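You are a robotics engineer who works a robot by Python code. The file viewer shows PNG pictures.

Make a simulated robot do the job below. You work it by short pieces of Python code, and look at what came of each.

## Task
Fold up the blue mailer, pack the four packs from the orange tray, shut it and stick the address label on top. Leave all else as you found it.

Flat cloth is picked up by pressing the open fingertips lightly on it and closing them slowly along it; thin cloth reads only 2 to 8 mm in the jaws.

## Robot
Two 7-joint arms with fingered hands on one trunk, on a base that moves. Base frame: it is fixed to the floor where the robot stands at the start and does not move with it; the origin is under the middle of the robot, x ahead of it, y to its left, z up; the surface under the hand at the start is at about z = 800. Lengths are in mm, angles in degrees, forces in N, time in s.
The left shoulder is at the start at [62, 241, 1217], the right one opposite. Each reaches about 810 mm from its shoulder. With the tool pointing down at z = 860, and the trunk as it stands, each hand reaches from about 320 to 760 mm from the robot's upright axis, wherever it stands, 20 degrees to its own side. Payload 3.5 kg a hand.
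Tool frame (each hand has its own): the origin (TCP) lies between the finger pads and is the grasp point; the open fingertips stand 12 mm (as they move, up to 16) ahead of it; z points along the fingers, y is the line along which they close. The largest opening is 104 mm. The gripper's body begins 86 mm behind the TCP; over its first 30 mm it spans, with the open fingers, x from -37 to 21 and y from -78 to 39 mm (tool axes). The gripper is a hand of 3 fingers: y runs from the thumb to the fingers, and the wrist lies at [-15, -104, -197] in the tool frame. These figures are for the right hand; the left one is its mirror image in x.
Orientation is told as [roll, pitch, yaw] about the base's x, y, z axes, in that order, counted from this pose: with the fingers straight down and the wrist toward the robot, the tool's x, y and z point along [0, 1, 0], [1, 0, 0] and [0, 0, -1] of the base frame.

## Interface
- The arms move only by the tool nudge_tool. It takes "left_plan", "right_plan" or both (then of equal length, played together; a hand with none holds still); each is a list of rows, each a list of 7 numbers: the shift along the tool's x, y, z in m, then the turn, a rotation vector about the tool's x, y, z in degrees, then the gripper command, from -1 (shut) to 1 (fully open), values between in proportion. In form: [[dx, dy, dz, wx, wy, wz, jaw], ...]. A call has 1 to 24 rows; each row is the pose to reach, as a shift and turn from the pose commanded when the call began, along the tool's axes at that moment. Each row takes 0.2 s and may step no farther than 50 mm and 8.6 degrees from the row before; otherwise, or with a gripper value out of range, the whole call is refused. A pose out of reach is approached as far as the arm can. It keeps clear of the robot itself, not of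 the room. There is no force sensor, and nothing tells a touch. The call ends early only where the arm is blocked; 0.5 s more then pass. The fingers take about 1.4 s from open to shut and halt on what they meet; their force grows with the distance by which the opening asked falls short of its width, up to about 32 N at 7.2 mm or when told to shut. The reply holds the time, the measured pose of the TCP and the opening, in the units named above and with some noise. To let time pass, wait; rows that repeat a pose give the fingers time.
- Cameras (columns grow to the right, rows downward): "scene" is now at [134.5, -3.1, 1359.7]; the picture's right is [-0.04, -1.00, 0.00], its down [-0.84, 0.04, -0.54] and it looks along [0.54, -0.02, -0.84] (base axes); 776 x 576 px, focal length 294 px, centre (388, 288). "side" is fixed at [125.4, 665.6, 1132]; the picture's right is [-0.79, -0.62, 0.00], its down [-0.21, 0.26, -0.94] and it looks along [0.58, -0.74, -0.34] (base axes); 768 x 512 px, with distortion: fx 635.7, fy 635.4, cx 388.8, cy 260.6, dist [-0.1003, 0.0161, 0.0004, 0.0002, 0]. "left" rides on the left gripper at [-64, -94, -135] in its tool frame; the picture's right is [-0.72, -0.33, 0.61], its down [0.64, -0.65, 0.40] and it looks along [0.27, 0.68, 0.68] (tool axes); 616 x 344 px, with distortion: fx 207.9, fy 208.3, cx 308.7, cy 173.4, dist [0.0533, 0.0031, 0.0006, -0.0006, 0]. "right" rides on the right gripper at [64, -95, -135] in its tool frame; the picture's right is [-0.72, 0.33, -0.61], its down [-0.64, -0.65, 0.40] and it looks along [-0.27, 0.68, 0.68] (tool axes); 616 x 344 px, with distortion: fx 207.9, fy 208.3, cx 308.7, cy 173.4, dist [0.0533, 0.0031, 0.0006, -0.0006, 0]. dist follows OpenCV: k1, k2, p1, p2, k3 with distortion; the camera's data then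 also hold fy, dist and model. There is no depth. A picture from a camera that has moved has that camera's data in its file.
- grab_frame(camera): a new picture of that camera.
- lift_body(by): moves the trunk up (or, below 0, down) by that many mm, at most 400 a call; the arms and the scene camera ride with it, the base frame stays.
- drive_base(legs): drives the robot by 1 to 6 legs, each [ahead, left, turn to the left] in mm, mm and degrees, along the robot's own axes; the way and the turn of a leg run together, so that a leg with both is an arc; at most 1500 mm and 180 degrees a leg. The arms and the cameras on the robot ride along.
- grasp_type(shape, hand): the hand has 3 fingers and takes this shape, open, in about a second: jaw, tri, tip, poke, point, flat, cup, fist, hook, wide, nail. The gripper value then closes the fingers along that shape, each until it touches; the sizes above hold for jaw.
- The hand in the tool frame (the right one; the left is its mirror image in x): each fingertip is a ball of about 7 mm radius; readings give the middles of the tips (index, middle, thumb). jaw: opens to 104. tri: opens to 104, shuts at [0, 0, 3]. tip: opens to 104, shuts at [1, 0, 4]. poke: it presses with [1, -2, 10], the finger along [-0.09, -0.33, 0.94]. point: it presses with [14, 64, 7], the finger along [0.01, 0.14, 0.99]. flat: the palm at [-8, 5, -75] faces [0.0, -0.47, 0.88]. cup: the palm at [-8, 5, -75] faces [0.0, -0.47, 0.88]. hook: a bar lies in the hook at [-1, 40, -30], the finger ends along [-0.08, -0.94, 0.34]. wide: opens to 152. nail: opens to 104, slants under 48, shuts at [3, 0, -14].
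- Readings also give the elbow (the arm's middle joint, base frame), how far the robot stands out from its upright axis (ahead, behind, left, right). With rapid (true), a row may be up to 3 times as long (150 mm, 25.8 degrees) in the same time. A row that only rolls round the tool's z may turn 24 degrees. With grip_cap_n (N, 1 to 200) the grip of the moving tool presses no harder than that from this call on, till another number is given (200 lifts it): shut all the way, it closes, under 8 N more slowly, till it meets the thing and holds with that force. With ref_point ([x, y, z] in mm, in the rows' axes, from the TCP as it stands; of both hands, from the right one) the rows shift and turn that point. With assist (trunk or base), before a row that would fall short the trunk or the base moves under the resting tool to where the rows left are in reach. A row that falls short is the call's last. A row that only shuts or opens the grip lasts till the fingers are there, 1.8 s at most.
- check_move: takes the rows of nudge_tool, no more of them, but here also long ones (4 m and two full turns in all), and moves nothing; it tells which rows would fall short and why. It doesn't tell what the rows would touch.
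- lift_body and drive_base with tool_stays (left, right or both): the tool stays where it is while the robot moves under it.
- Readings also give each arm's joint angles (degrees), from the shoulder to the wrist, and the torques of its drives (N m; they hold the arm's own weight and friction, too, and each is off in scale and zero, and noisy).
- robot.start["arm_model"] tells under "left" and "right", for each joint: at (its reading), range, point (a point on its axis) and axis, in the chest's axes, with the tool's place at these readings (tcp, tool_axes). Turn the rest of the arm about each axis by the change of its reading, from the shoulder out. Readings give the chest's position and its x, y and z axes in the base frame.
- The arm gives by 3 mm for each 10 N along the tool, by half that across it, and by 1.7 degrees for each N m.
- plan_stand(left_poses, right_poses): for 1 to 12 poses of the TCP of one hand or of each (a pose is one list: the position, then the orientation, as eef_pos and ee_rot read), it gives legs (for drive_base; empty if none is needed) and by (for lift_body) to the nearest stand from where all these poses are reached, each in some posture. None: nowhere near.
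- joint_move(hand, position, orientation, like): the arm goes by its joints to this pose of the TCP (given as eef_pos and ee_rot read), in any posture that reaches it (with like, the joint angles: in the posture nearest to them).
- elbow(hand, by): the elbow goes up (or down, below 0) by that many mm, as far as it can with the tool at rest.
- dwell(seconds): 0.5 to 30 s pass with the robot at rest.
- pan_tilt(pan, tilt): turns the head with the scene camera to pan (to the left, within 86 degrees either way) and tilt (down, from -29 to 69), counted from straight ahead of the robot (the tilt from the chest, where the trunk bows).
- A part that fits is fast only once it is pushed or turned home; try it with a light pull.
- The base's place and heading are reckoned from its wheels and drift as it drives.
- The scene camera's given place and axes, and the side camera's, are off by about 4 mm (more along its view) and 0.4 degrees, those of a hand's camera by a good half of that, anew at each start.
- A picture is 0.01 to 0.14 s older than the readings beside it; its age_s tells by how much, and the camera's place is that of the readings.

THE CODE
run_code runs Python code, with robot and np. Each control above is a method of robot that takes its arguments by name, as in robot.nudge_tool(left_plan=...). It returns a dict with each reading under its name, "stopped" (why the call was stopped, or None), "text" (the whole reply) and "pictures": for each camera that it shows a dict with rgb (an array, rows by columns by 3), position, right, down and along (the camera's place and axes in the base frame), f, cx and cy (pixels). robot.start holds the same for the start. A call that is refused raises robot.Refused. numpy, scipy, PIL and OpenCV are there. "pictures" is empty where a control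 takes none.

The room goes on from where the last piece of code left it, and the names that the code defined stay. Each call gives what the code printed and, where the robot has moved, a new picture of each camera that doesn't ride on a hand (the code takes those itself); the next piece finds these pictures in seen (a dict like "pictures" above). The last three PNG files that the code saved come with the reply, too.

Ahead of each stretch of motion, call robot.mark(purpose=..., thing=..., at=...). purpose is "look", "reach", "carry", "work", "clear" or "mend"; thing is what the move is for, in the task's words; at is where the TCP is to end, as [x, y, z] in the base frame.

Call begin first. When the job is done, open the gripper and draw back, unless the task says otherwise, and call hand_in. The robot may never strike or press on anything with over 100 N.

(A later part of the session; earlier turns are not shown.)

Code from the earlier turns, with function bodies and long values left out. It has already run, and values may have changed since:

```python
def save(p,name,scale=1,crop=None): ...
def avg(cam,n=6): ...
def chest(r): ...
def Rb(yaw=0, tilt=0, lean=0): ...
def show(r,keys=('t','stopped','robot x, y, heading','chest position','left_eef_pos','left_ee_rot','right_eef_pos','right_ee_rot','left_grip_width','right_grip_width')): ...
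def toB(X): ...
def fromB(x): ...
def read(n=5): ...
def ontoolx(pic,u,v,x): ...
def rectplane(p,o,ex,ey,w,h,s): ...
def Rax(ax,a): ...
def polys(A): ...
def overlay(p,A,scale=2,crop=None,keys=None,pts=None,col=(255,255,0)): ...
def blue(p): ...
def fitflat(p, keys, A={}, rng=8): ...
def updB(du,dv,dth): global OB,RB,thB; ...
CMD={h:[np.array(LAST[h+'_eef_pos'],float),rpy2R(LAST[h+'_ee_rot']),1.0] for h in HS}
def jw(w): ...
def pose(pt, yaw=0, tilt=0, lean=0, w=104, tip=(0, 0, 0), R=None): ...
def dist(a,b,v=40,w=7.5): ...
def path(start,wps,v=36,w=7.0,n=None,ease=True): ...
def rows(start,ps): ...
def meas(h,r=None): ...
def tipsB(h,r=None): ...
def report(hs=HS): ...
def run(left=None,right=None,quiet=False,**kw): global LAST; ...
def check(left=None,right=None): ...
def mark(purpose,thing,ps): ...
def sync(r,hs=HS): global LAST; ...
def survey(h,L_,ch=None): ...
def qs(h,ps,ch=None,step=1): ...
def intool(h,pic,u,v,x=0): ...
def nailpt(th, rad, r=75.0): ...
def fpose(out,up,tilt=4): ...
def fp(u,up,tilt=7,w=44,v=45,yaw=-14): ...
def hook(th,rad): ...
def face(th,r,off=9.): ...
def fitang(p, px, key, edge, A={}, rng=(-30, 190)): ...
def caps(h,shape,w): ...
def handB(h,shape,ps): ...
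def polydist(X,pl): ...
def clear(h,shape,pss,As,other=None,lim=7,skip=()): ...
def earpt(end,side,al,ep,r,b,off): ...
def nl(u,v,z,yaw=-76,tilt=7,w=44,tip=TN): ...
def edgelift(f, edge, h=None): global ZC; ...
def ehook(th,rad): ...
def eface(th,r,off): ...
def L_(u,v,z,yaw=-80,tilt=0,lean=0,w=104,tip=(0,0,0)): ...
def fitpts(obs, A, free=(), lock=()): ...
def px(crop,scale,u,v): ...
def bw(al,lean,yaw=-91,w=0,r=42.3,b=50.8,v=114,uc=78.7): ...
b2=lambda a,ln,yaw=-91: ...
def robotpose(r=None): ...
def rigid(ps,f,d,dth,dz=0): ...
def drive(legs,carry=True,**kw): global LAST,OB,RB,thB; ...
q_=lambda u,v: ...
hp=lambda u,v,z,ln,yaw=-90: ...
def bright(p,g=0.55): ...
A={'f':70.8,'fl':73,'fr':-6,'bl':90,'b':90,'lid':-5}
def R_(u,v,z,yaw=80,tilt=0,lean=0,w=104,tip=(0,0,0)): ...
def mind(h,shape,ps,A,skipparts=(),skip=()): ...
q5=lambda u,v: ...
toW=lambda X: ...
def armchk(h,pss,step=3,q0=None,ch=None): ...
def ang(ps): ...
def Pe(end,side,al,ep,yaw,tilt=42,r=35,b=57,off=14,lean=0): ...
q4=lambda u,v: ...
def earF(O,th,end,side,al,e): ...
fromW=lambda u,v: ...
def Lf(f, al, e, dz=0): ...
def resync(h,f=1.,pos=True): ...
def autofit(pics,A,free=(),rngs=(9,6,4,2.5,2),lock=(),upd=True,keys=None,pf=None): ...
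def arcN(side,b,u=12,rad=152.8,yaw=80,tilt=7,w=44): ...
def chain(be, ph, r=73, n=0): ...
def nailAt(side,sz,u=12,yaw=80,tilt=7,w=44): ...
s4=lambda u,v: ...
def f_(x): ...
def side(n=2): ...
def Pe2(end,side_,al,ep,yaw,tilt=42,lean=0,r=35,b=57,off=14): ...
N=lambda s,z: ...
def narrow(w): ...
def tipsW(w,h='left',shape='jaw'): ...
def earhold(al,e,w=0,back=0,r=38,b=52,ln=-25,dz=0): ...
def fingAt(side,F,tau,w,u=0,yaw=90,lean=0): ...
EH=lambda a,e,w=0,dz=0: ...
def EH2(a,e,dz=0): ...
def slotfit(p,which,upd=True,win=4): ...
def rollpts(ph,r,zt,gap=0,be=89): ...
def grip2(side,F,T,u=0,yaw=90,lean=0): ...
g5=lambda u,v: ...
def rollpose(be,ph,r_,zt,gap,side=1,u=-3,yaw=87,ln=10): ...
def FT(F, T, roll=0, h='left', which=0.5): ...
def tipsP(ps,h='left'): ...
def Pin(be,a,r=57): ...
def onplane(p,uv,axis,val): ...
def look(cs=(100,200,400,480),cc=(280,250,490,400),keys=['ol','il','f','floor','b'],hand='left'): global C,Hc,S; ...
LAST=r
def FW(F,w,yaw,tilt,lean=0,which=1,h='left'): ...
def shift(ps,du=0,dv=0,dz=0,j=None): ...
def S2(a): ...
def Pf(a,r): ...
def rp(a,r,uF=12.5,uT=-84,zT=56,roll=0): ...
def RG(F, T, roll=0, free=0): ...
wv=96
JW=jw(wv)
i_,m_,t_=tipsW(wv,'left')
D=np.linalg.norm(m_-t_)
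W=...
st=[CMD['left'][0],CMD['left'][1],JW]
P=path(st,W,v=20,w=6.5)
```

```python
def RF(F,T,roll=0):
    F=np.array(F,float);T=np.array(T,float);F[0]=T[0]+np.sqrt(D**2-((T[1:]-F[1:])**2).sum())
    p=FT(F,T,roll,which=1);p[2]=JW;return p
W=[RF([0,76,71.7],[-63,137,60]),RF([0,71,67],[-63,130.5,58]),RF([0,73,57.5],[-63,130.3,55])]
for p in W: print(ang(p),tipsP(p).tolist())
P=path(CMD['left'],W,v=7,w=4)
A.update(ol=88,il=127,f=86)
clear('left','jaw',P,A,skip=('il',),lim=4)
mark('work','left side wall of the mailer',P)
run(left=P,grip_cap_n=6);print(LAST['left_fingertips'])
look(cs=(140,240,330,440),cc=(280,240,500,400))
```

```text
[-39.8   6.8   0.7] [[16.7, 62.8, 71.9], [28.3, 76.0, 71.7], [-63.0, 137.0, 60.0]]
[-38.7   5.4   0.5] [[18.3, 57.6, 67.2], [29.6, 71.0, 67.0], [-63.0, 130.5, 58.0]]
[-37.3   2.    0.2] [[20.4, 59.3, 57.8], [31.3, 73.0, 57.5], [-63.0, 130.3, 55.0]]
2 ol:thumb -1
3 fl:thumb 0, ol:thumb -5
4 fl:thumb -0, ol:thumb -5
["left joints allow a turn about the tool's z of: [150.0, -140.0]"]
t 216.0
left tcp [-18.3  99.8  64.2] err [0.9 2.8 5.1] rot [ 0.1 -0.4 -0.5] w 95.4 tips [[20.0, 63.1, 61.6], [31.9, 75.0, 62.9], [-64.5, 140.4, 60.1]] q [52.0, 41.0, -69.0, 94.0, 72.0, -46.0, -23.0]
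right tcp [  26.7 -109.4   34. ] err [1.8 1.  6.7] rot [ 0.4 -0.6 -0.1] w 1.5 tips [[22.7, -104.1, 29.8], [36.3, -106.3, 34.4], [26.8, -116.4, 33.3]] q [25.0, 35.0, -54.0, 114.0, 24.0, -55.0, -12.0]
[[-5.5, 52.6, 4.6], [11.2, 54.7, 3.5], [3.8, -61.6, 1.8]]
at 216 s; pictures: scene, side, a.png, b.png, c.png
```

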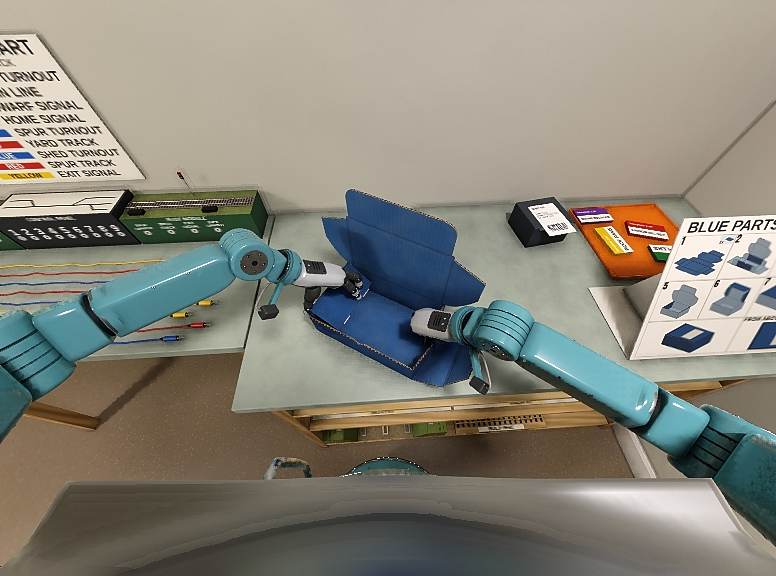

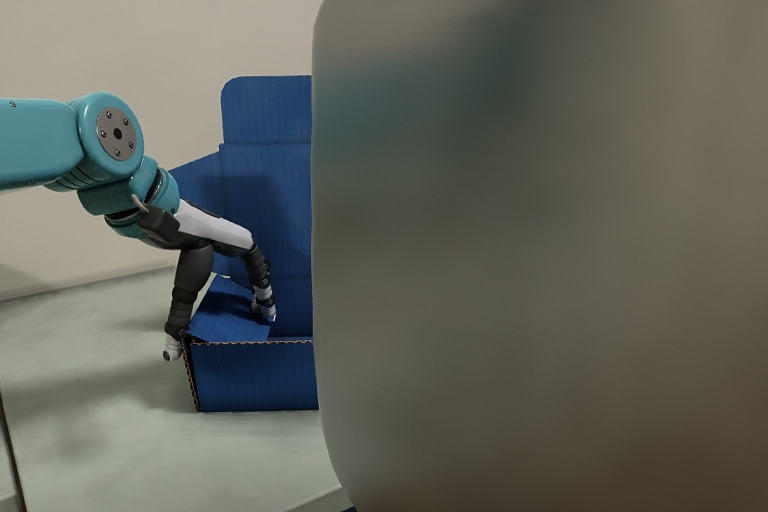

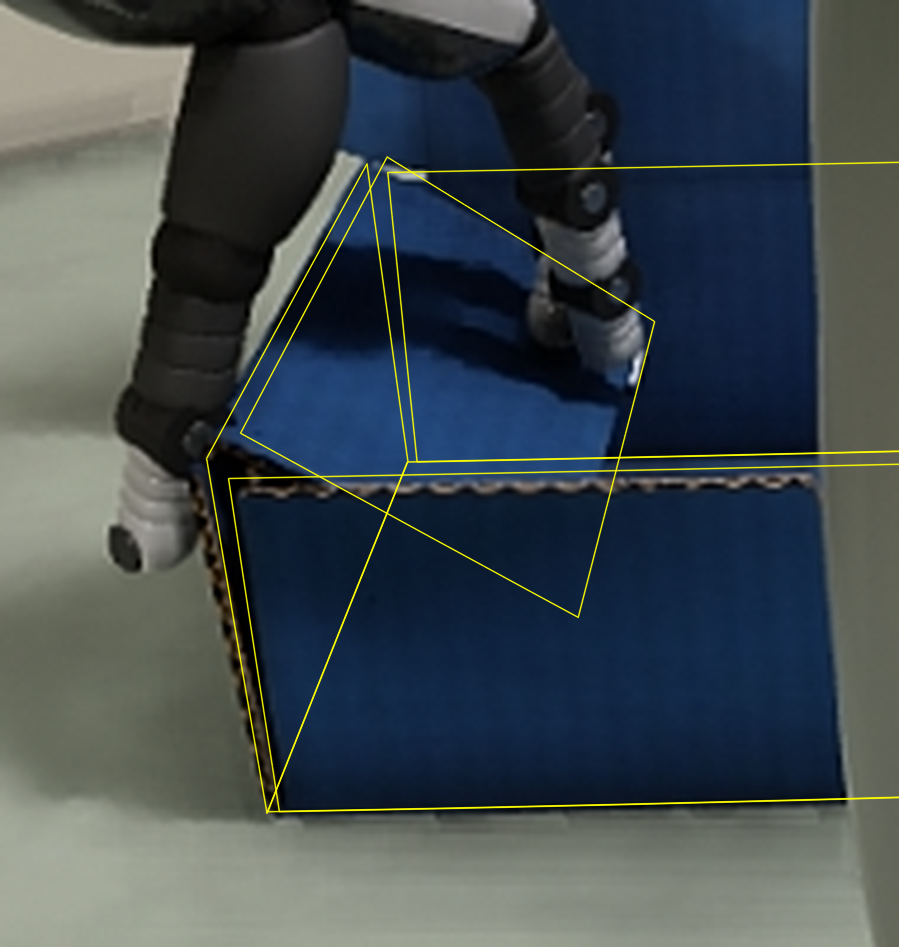

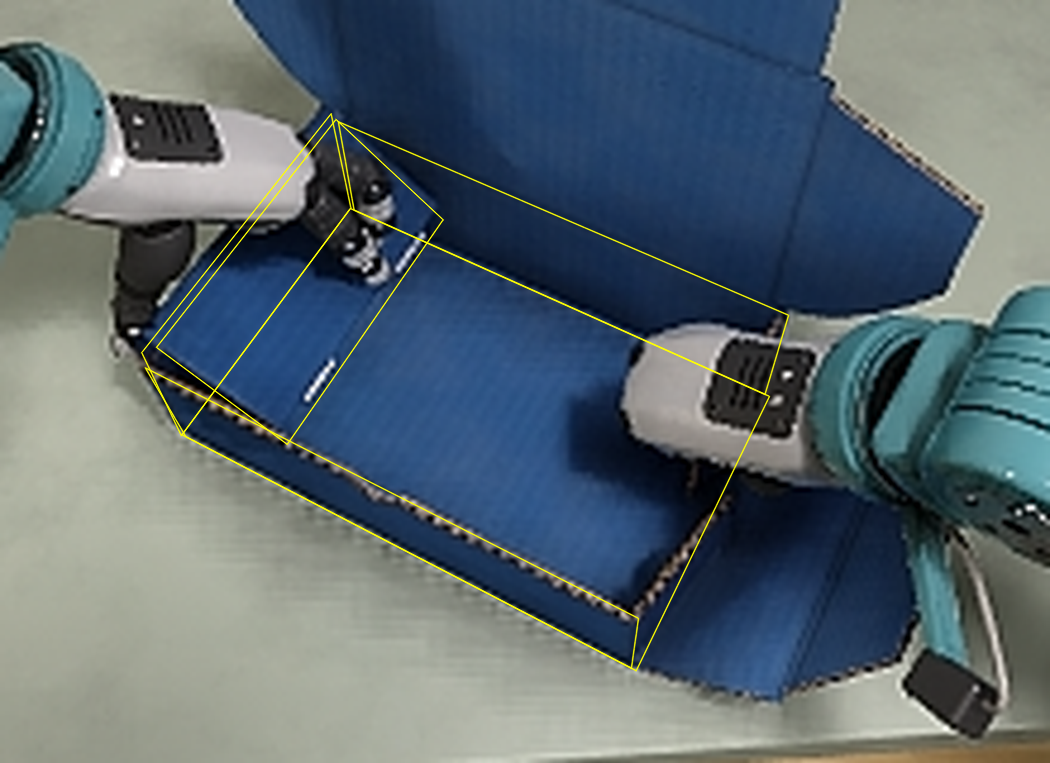

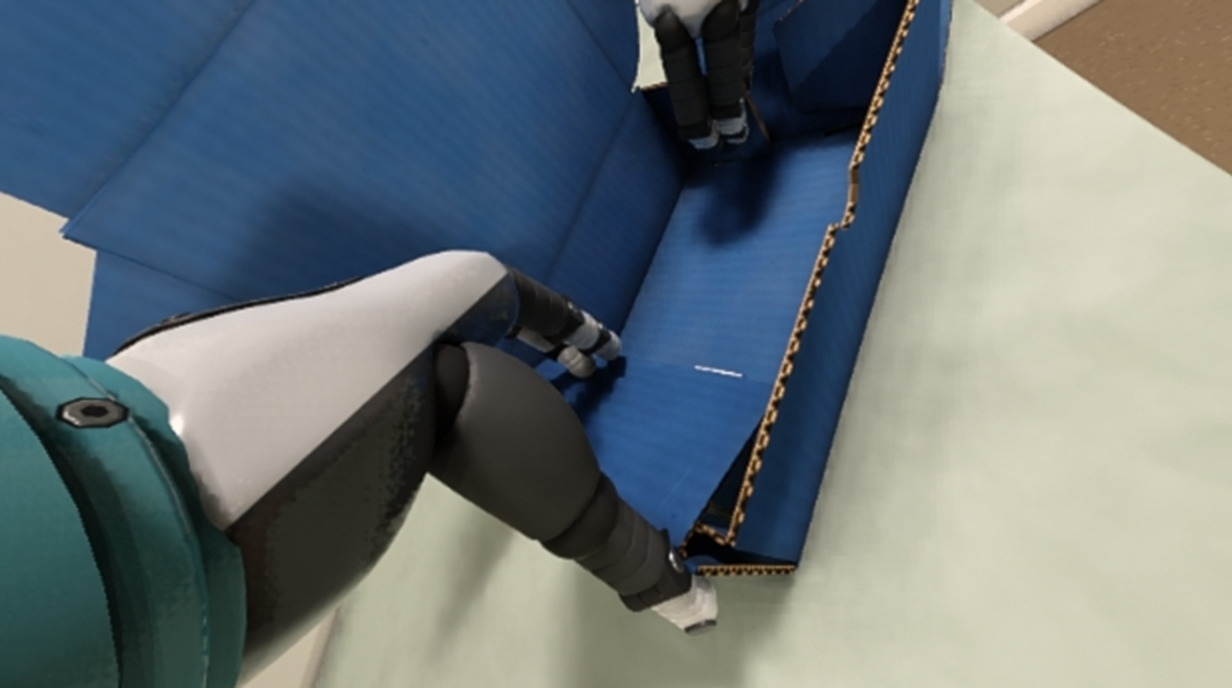

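```python
Hc=avg('left',8);S=side(6)
A.update(ol=86,il=121,f=85,fl=90)
save(Hc,'a.png',10,(320,220,420,310));save(overlay(Hc,A,10,(320,220,420,310),keys=['f','fl','ol','il']),'b.png');save(S,'c.png',12,(165,315,235,375))
```

```text
at 216 s; pictures: a.png, b.png, c.png
```

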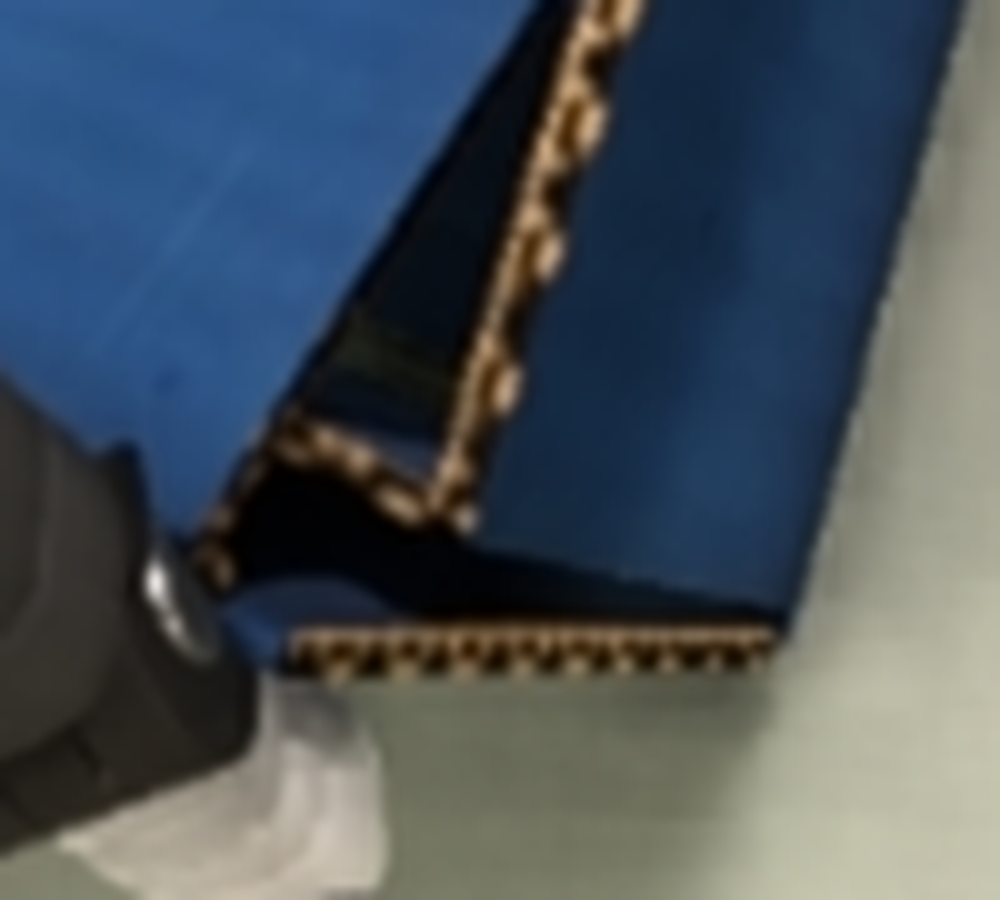

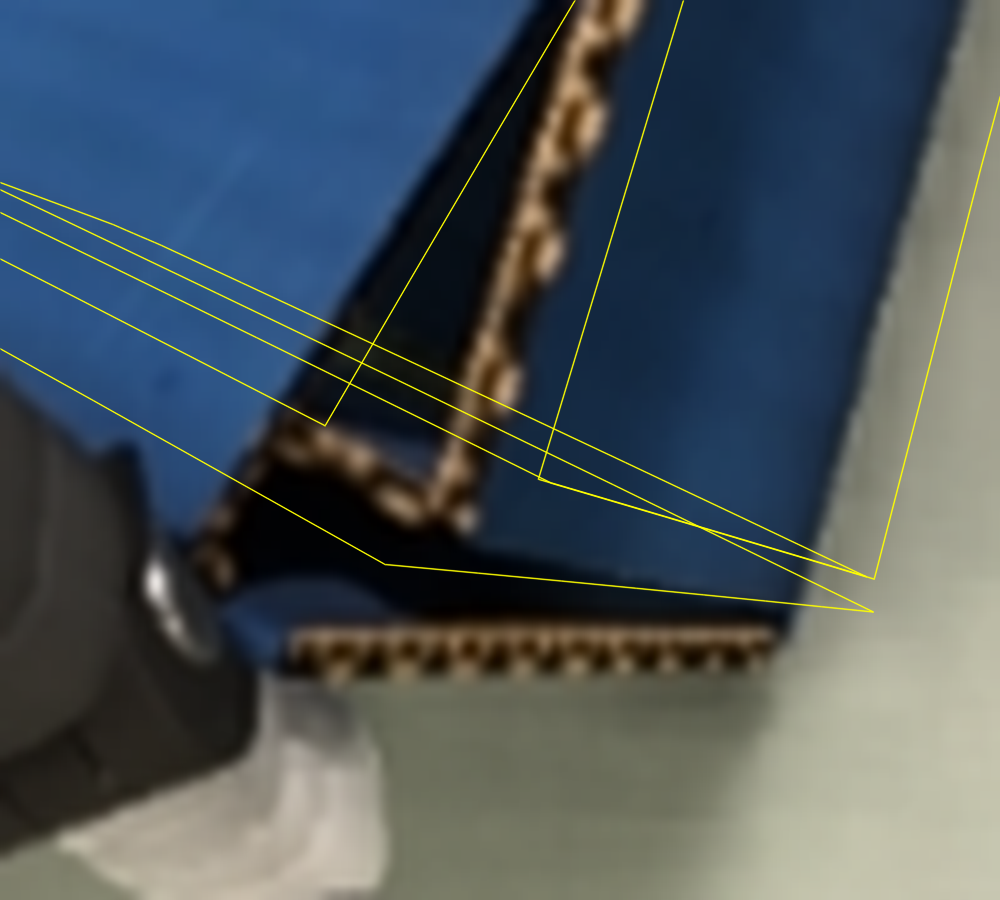

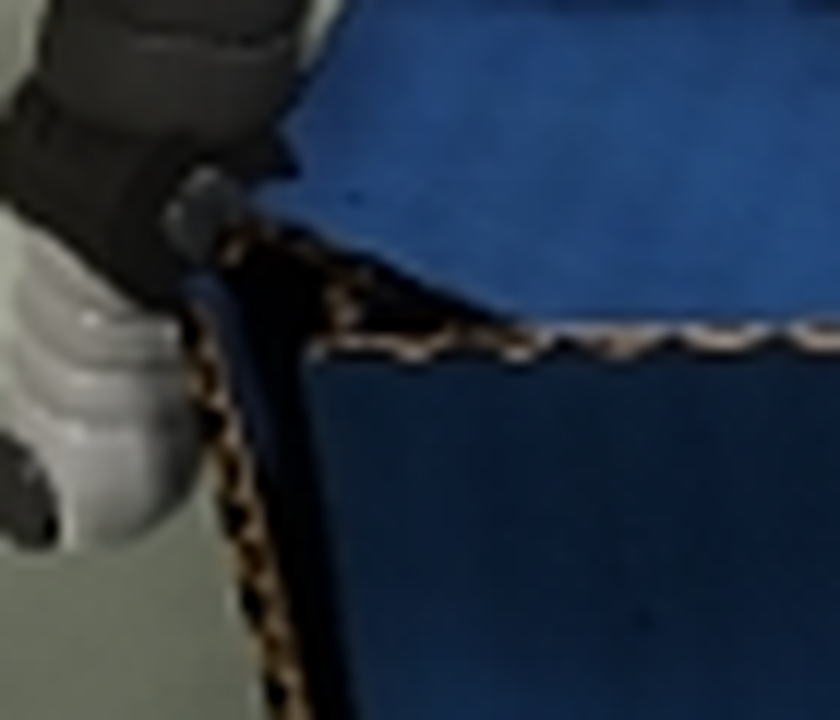

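```python
W=[RF([0,70.5,66.5],[-62,133,58])]
for p in W: print(ang(p),tipsP(p).tolist())
P=path(CMD['left'],W,n=3)+W
mark('work','left side wall of the mailer',P)
run(left=P);print(LAST['left_fingertips'])
Hc=avg('left',4);S=side(4)
save(Hc,'a.png',5,(260,150,460,320));save(S,'c.png',6,(150,260,300,420))
```

```text
[-40.6   5.1   0.5] [[16.9, 57.5, 66.7], [28.6, 70.5, 66.5], [-62.0, 133.0, 58.0]]
["left joints allow a turn about the tool's z of: [150.0, -140.0]"]
t 217.3
left tcp [-21.2  99.6  67. ] err [-0.8  2.3  2. ] rot [ 0.1  0.  -0.3] w 100.4 tips [[16.7, 59.0, 67.9], [27.2, 73.0, 68.5], [-64.8, 141.0, 60.7]] q [51.0, 42.0, -68.0, 94.0, 78.0, -45.0, -30.0]
right tcp [  26.7 -109.4   34. ] err [1.8 1.  6.7] rot [ 0.4 -0.5 -0.1] w 1.5 tips [[22.7, -104.1, 29.8], [36.3, -106.3, 34.3], [26.8, -116.4, 33.3]] q [25.0, 35.0, -54.0, 114.0, 24.0, -55.0, -12.0]
[[-6.0, 55.1, 3.9], [11.5, 53.9, 3.3], [2.7, -60.4, 1.1]]
at 217 s; pictures: scene, side, a.png, c.png
```

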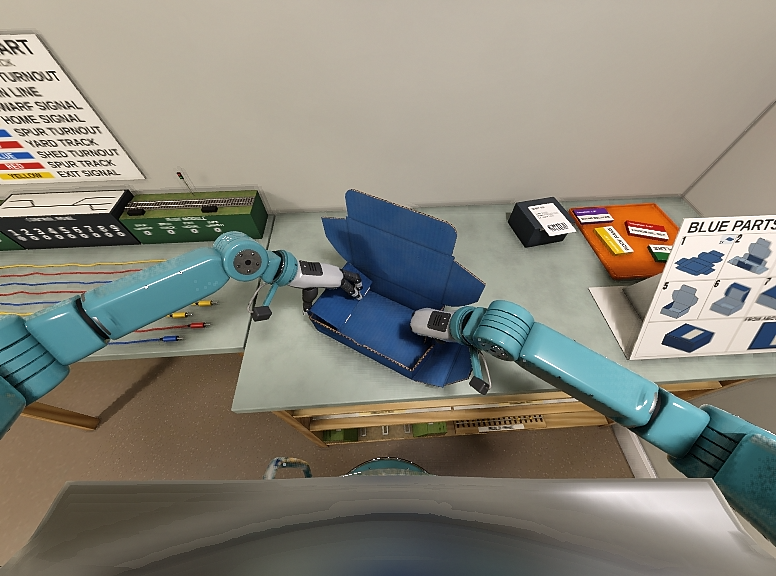

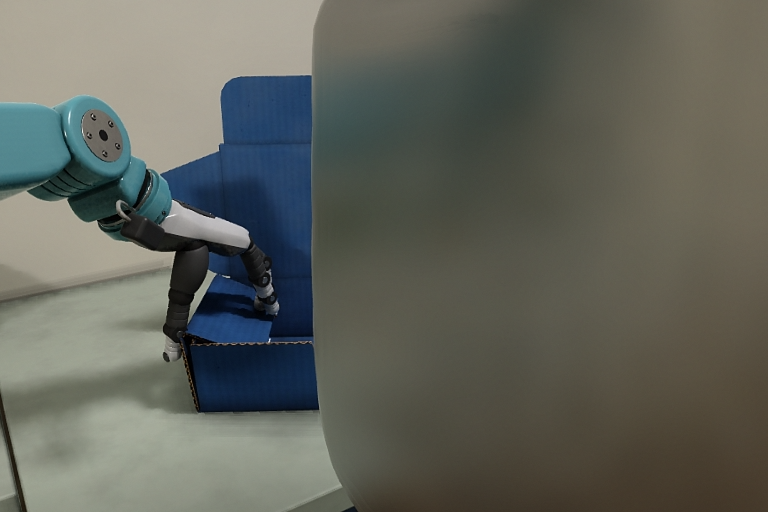

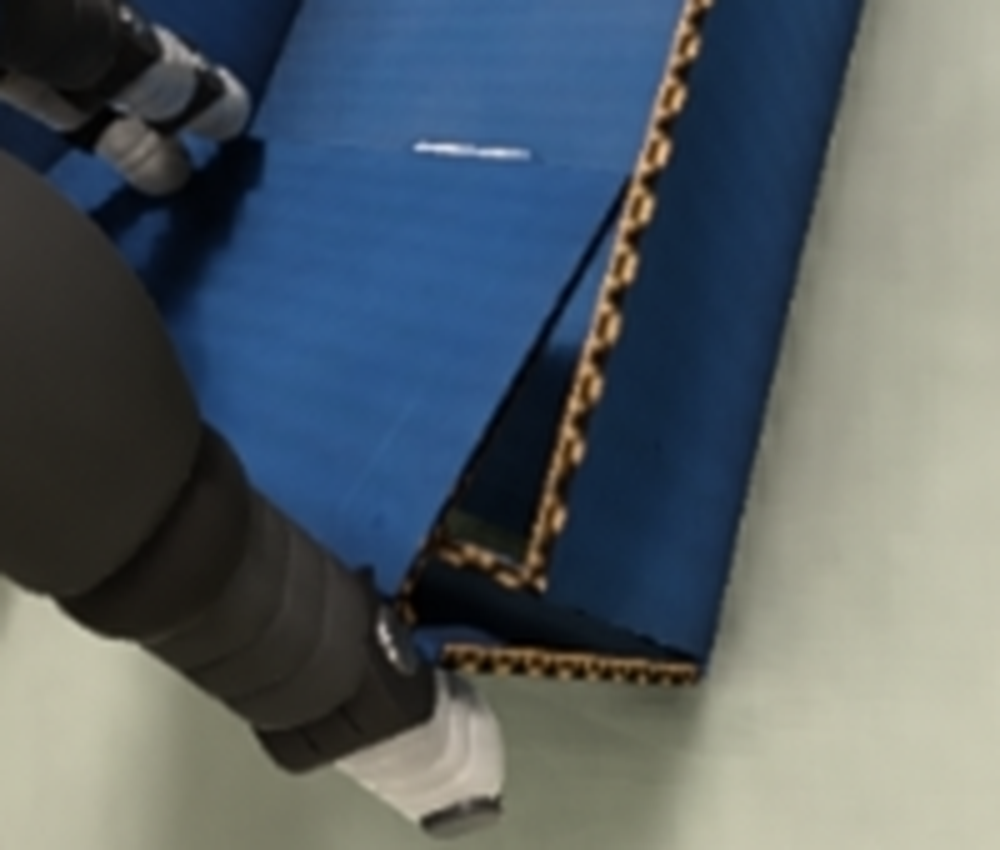

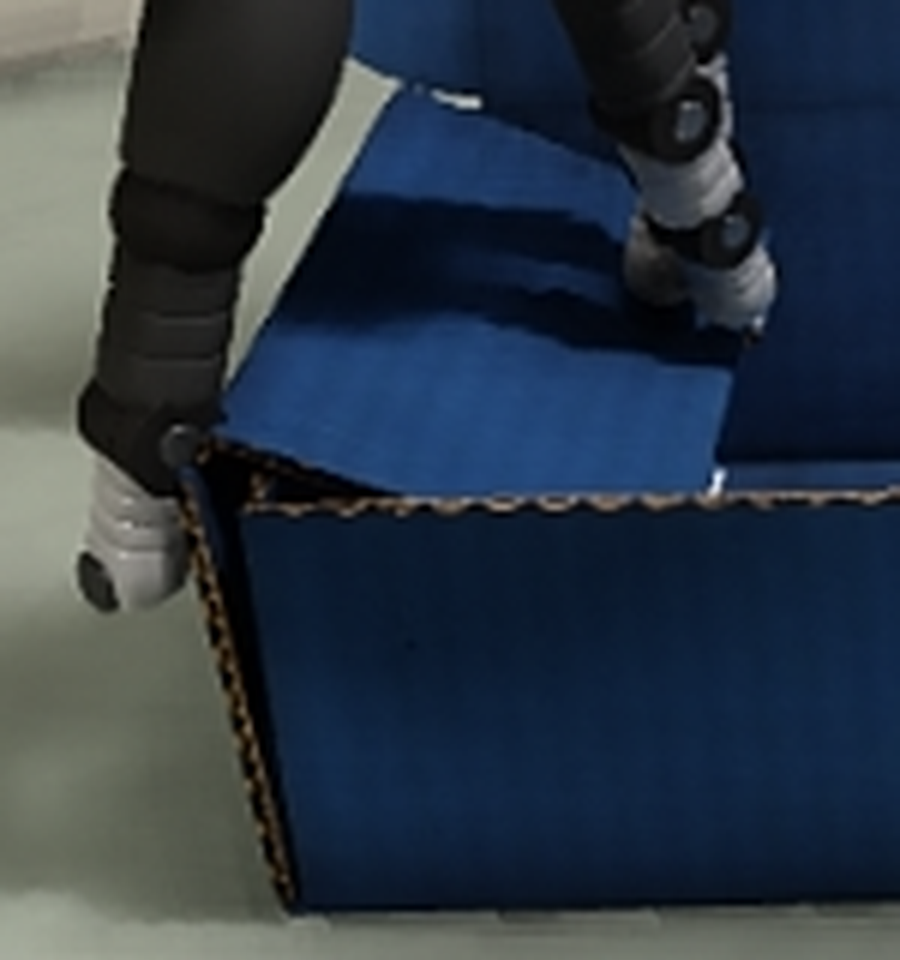

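```python
W=[RF([0,70,66.5],[-60,132,59])]
P=path(CMD['left'],W,n=2)+W*2
run(left=P,grip_cap_n=14);print(LAST['left_fingertips'])
Hc=avg('left',4);S=side(4)
save(Hc,'a.png',5,(260,150,460,320));save(S,'c.png',6,(150,260,300,420))
```

```text
["left joints allow a turn about the tool's z of: [150.0, -140.0]"]
t 218.5
left tcp [-19.3  98.3  66.5] err [-1.1  1.8  1. ] rot [-0.  -0.4 -0.3] w 89.8 tips [[15.4, 61.2, 66.1], [27.0, 74.7, 67.5], [-61.1, 137.4, 59.8]] q [52.0, 42.0, -68.0, 94.0, 77.0, -45.0, -30.0]
right tcp [  26.7 -109.5   34. ] err [1.9 0.9 6.7] rot [ 0.4 -0.5 -0.1] w 1.5 tips [[22.8, -104.2, 29.8], [36.4, -106.3, 34.3], [26.9, -116.5, 33.3]] q [25.0, 35.0, -54.0, 114.0, 24.0, -55.0, -12.0]
[[-5.7, 50.3, 4.6], [12.1, 50.4, 3.5], [2.4, -57.6, 1.8]]
at 219 s; pictures: scene, side, a.png, c.png
```

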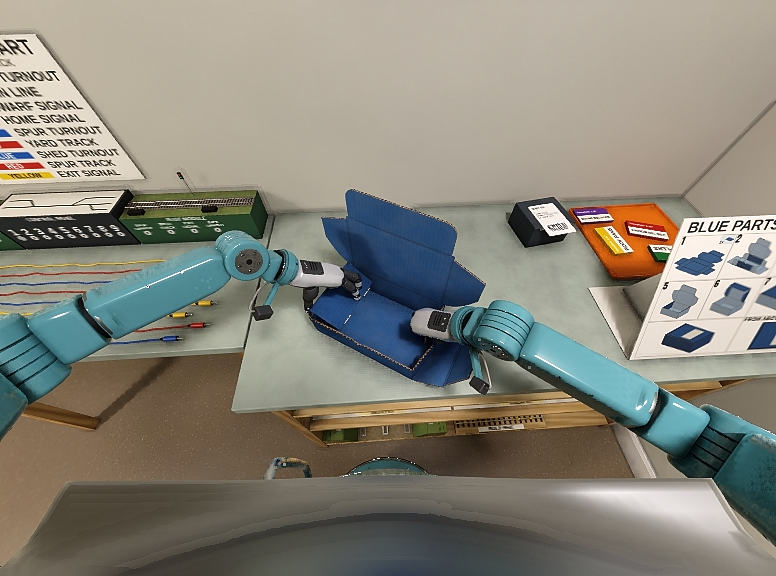

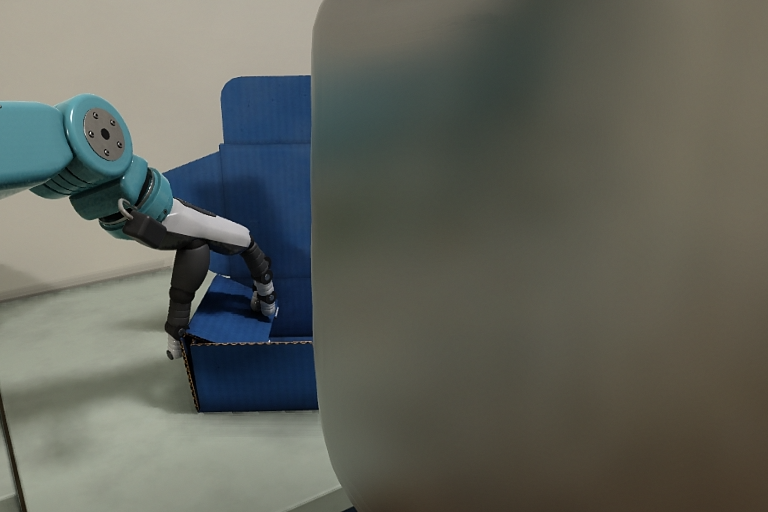

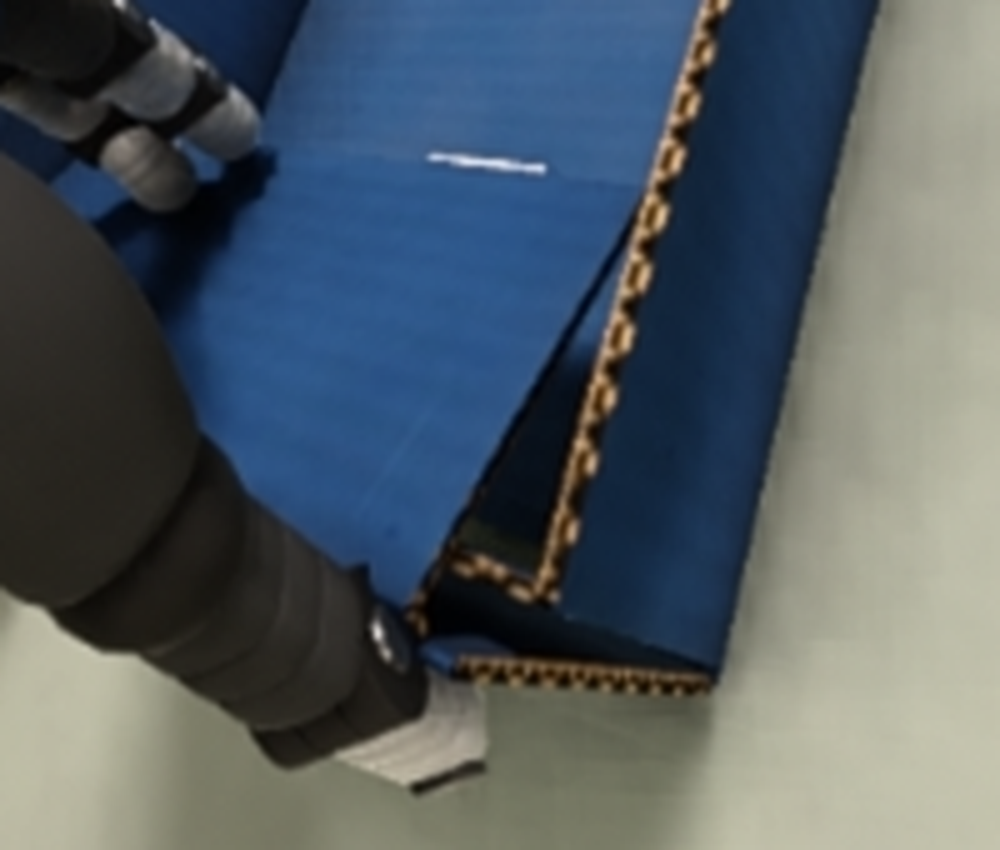

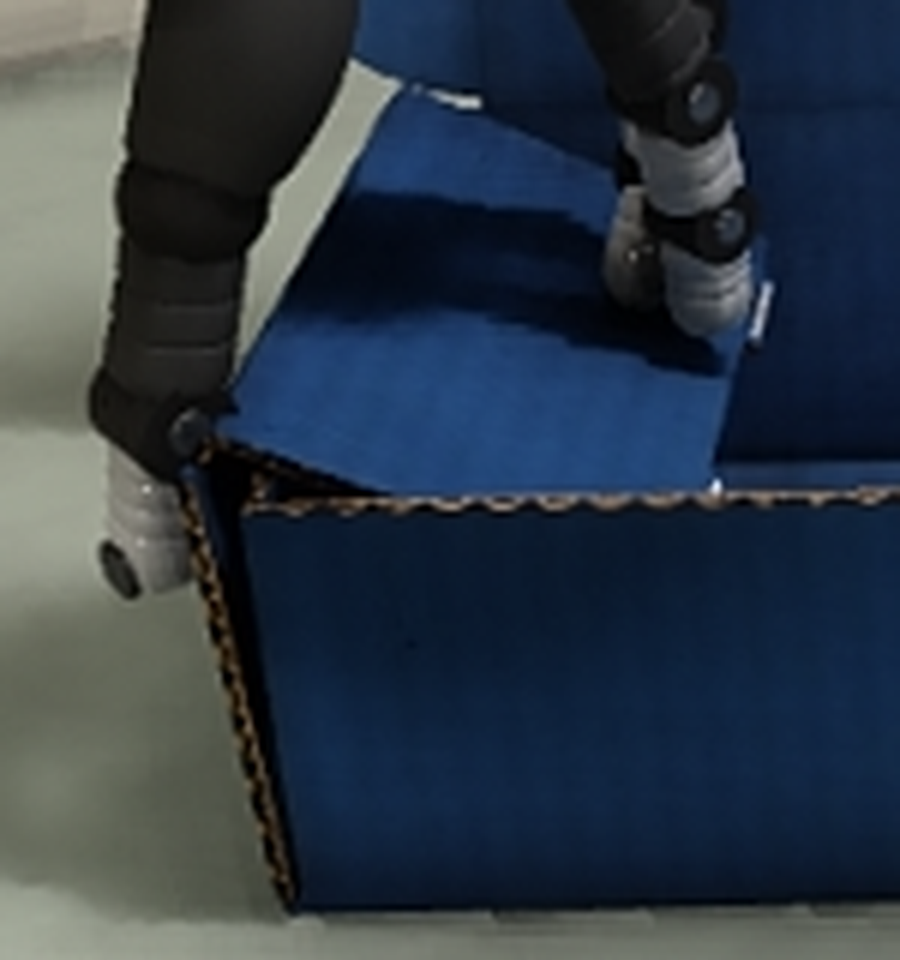

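```python
Hr=avg('right',8);C=avg('scene',10);S=side(8)
save(Hr,'a.png',2);save(C,'b.png',12,(310,245,390,315));save(S,'c.png',16,(195,255,255,305))
```

```text
at 219 s; pictures: a.png, b.png, c.png
```

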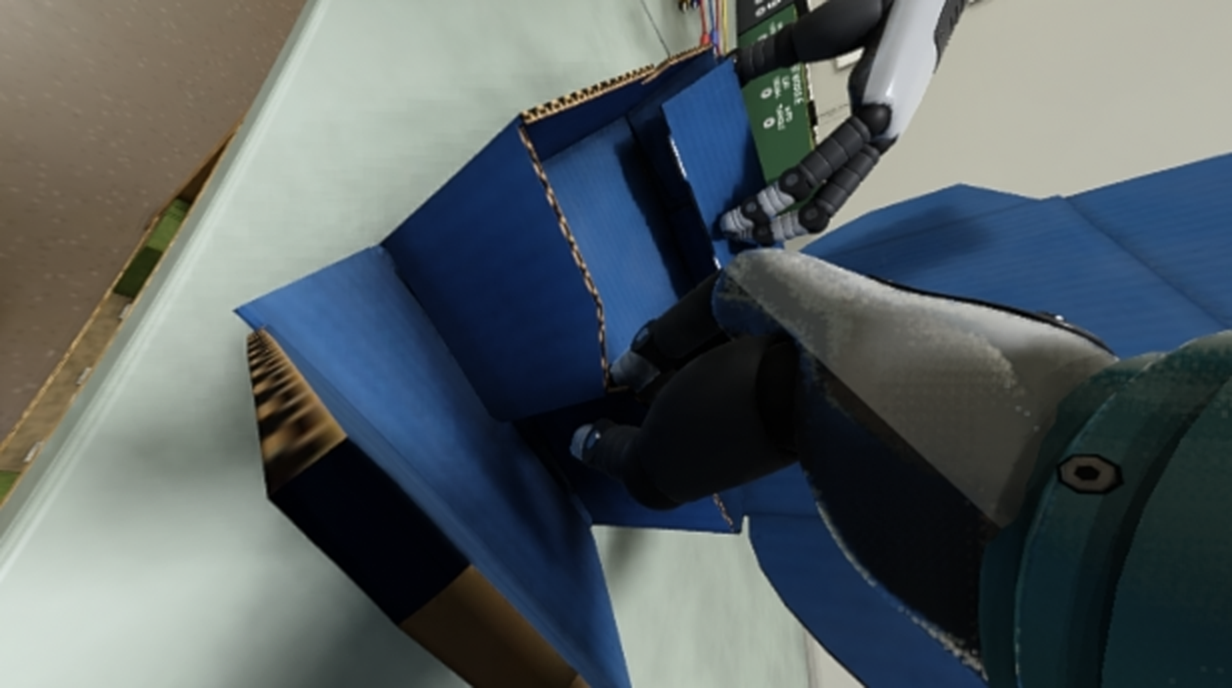

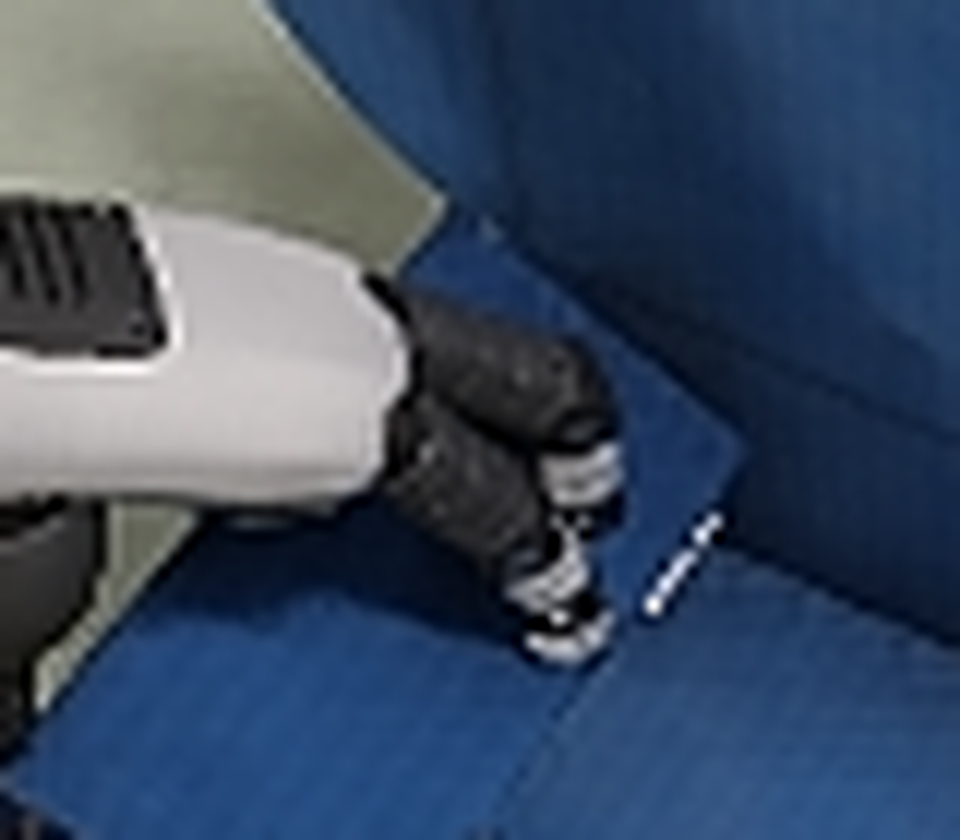

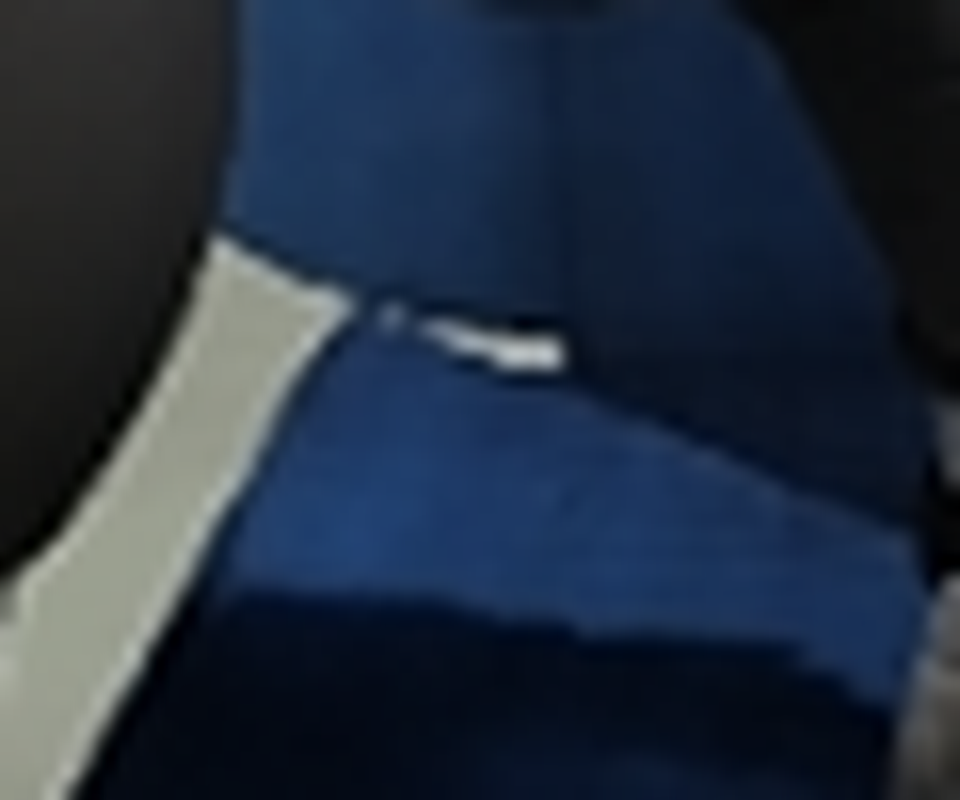

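```python
cr=(195,255,255,305)
for nm,uv,u in [('slit top right',(565,337),74.5),('slit bottom right',(565,370),74.5),('slit left',(420,322),74.5),('gap tip',(355,298),74.5),('flap edge',(215,235),74.5),('apex far',(385,325),72.5),('inner edge',(905,540),71),('crease',(560,60),74.5)]:
    print(nm,onplane(S,px(cr,16,*uv),0,u))
A.update(ol=84,il=119,b=91)
save(overlay(S,A,16,cr,keys=['b','dl','ol','il','lid']),'a.png')
autofit(C,dict(A),free=['b','lid','dl','dr'],keys=['lid','dr','dl','tuck'],lock=(0,1,2),upd=False)
save(overlay(Hr,A,4,(200,0,450,280),keys=['b','dr','br','fr','f','or','floor']),'b.png')
```

```text
slit top right [ 74.5 108.6  76.9]
slit bottom right [ 74.5 108.8  74.5]
slit left [ 74.5 118.4  78.2]
gap tip [ 74.5 122.7  80.1]
flap edge [ 74.5 131.9  84.8]
apex far [ 72.5 120.4  78.8]
inner edge [71.  85.8 62.8]
crease [ 74.5 107.3  97. ]
auto [0. 0. 0.] {'b': 89.9, 'lid': 0.4, 'dl': -0.8, 'dr': 6.1} n 94 med 0.13
at 219 s; pictures: a.png, b.png
```

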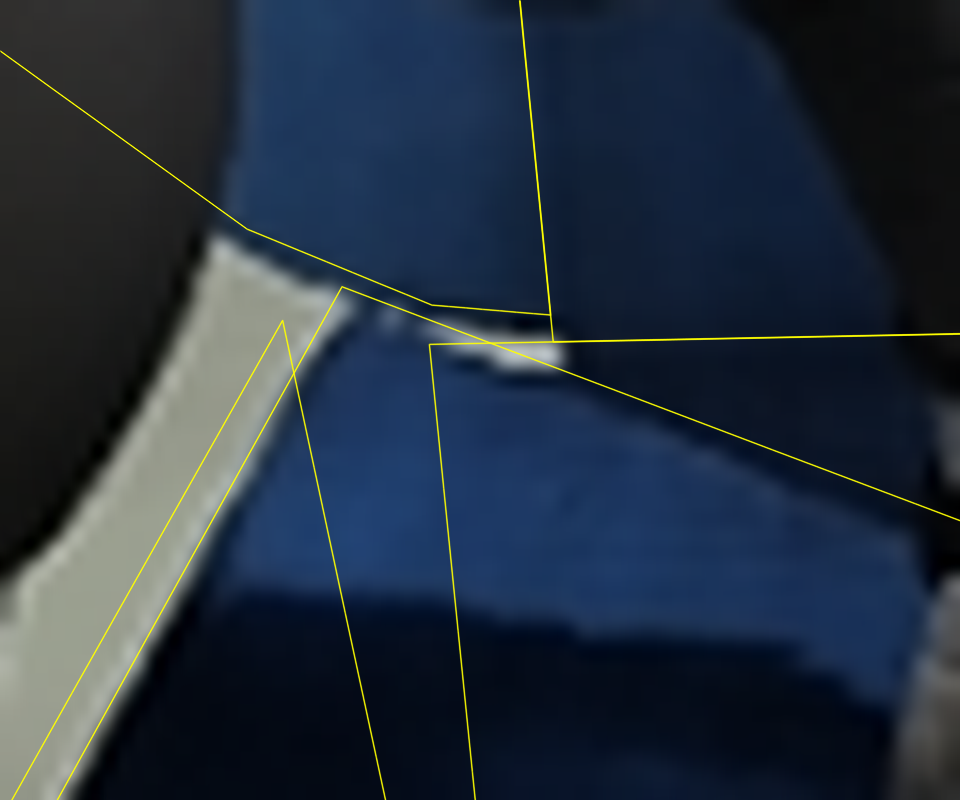

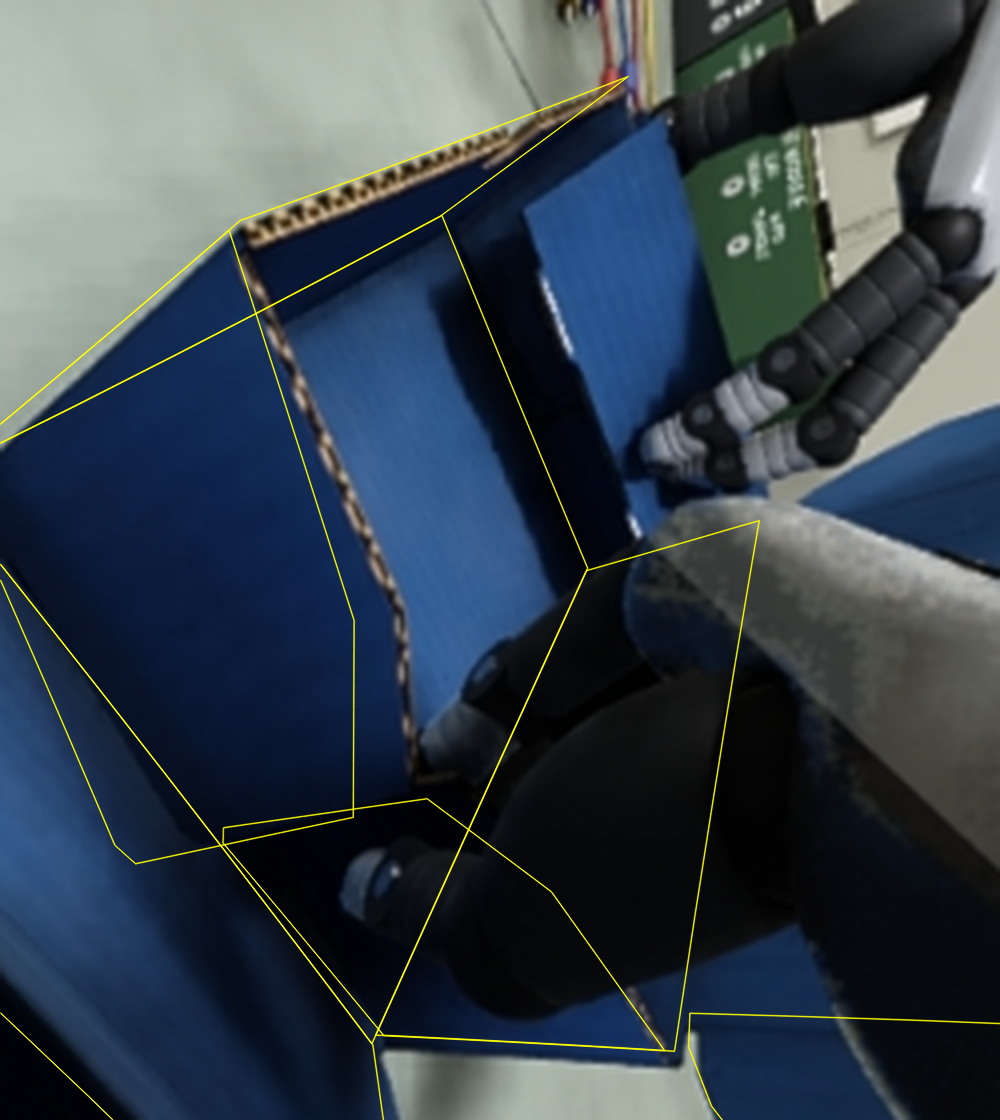

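```python
print(LAST['left_joint torques'],LAST['right_joint torques'])
W=[shift(CMD['left'],0,-4,0.5)]
pr=shift(CMD['right'],1.2,0,4)
run(left=path(CMD['left'],W,n=3)+W,right=path(CMD['right'],[pr],n=2),grip_cap_n=32);print(LAST['left_fingertips'],LAST['left_joint torques'])
Hc=avg('left',4);S=side(4)
save(Hc,'a.png',5,(260,150,460,320));save(S,'c.png',6,(150,260,300,420))
```

```text
[7.29, -0.94, 5.41, 4.61, 0.98, 1.09, 0.28] [1.34, 4.32, -1.21, -0.91, 0.68, -1.06, 0.13]
["left joints allow a turn about the tool's z of: [150.0, -140.0]", "right joints allow a turn about the tool's z of: [70.0, -230.0]"]
t 219.5
left tcp [-19.8  95.3  67.8] err [-1.6  2.8  1.8] rot [ 0.1 -0.3  0.1] w 89.3 tips [[15.4, 57.7, 66.7], [26.6, 72.0, 68.7], [-62.7, 135.5, 61.7]] q [52.0, 42.0, -68.0, 95.0, 76.0, -45.0, -28.0]
right tcp [  27.2 -110.8   33.3] err [ 1.2 -0.3  2. ] rot [ 0.2 -0.3 -0.1] w 1.4 tips [[23.3, -105.4, 29.1], [36.9, -107.6, 33.6], [27.4, -117.8, 32.7]] q [25.0, 35.0, -54.0, 114.0, 24.0, -55.0, -12.0]
[[-6.1, 50.9, 5.3], [12.1, 50.4, 3.5], [3.0, -59.0, 1.2]] [7.86, -1.25, 6.02, 5.76, 1.17, 1.28, 0.35]
at 220 s; pictures: scene, side, a.png, c.png
```

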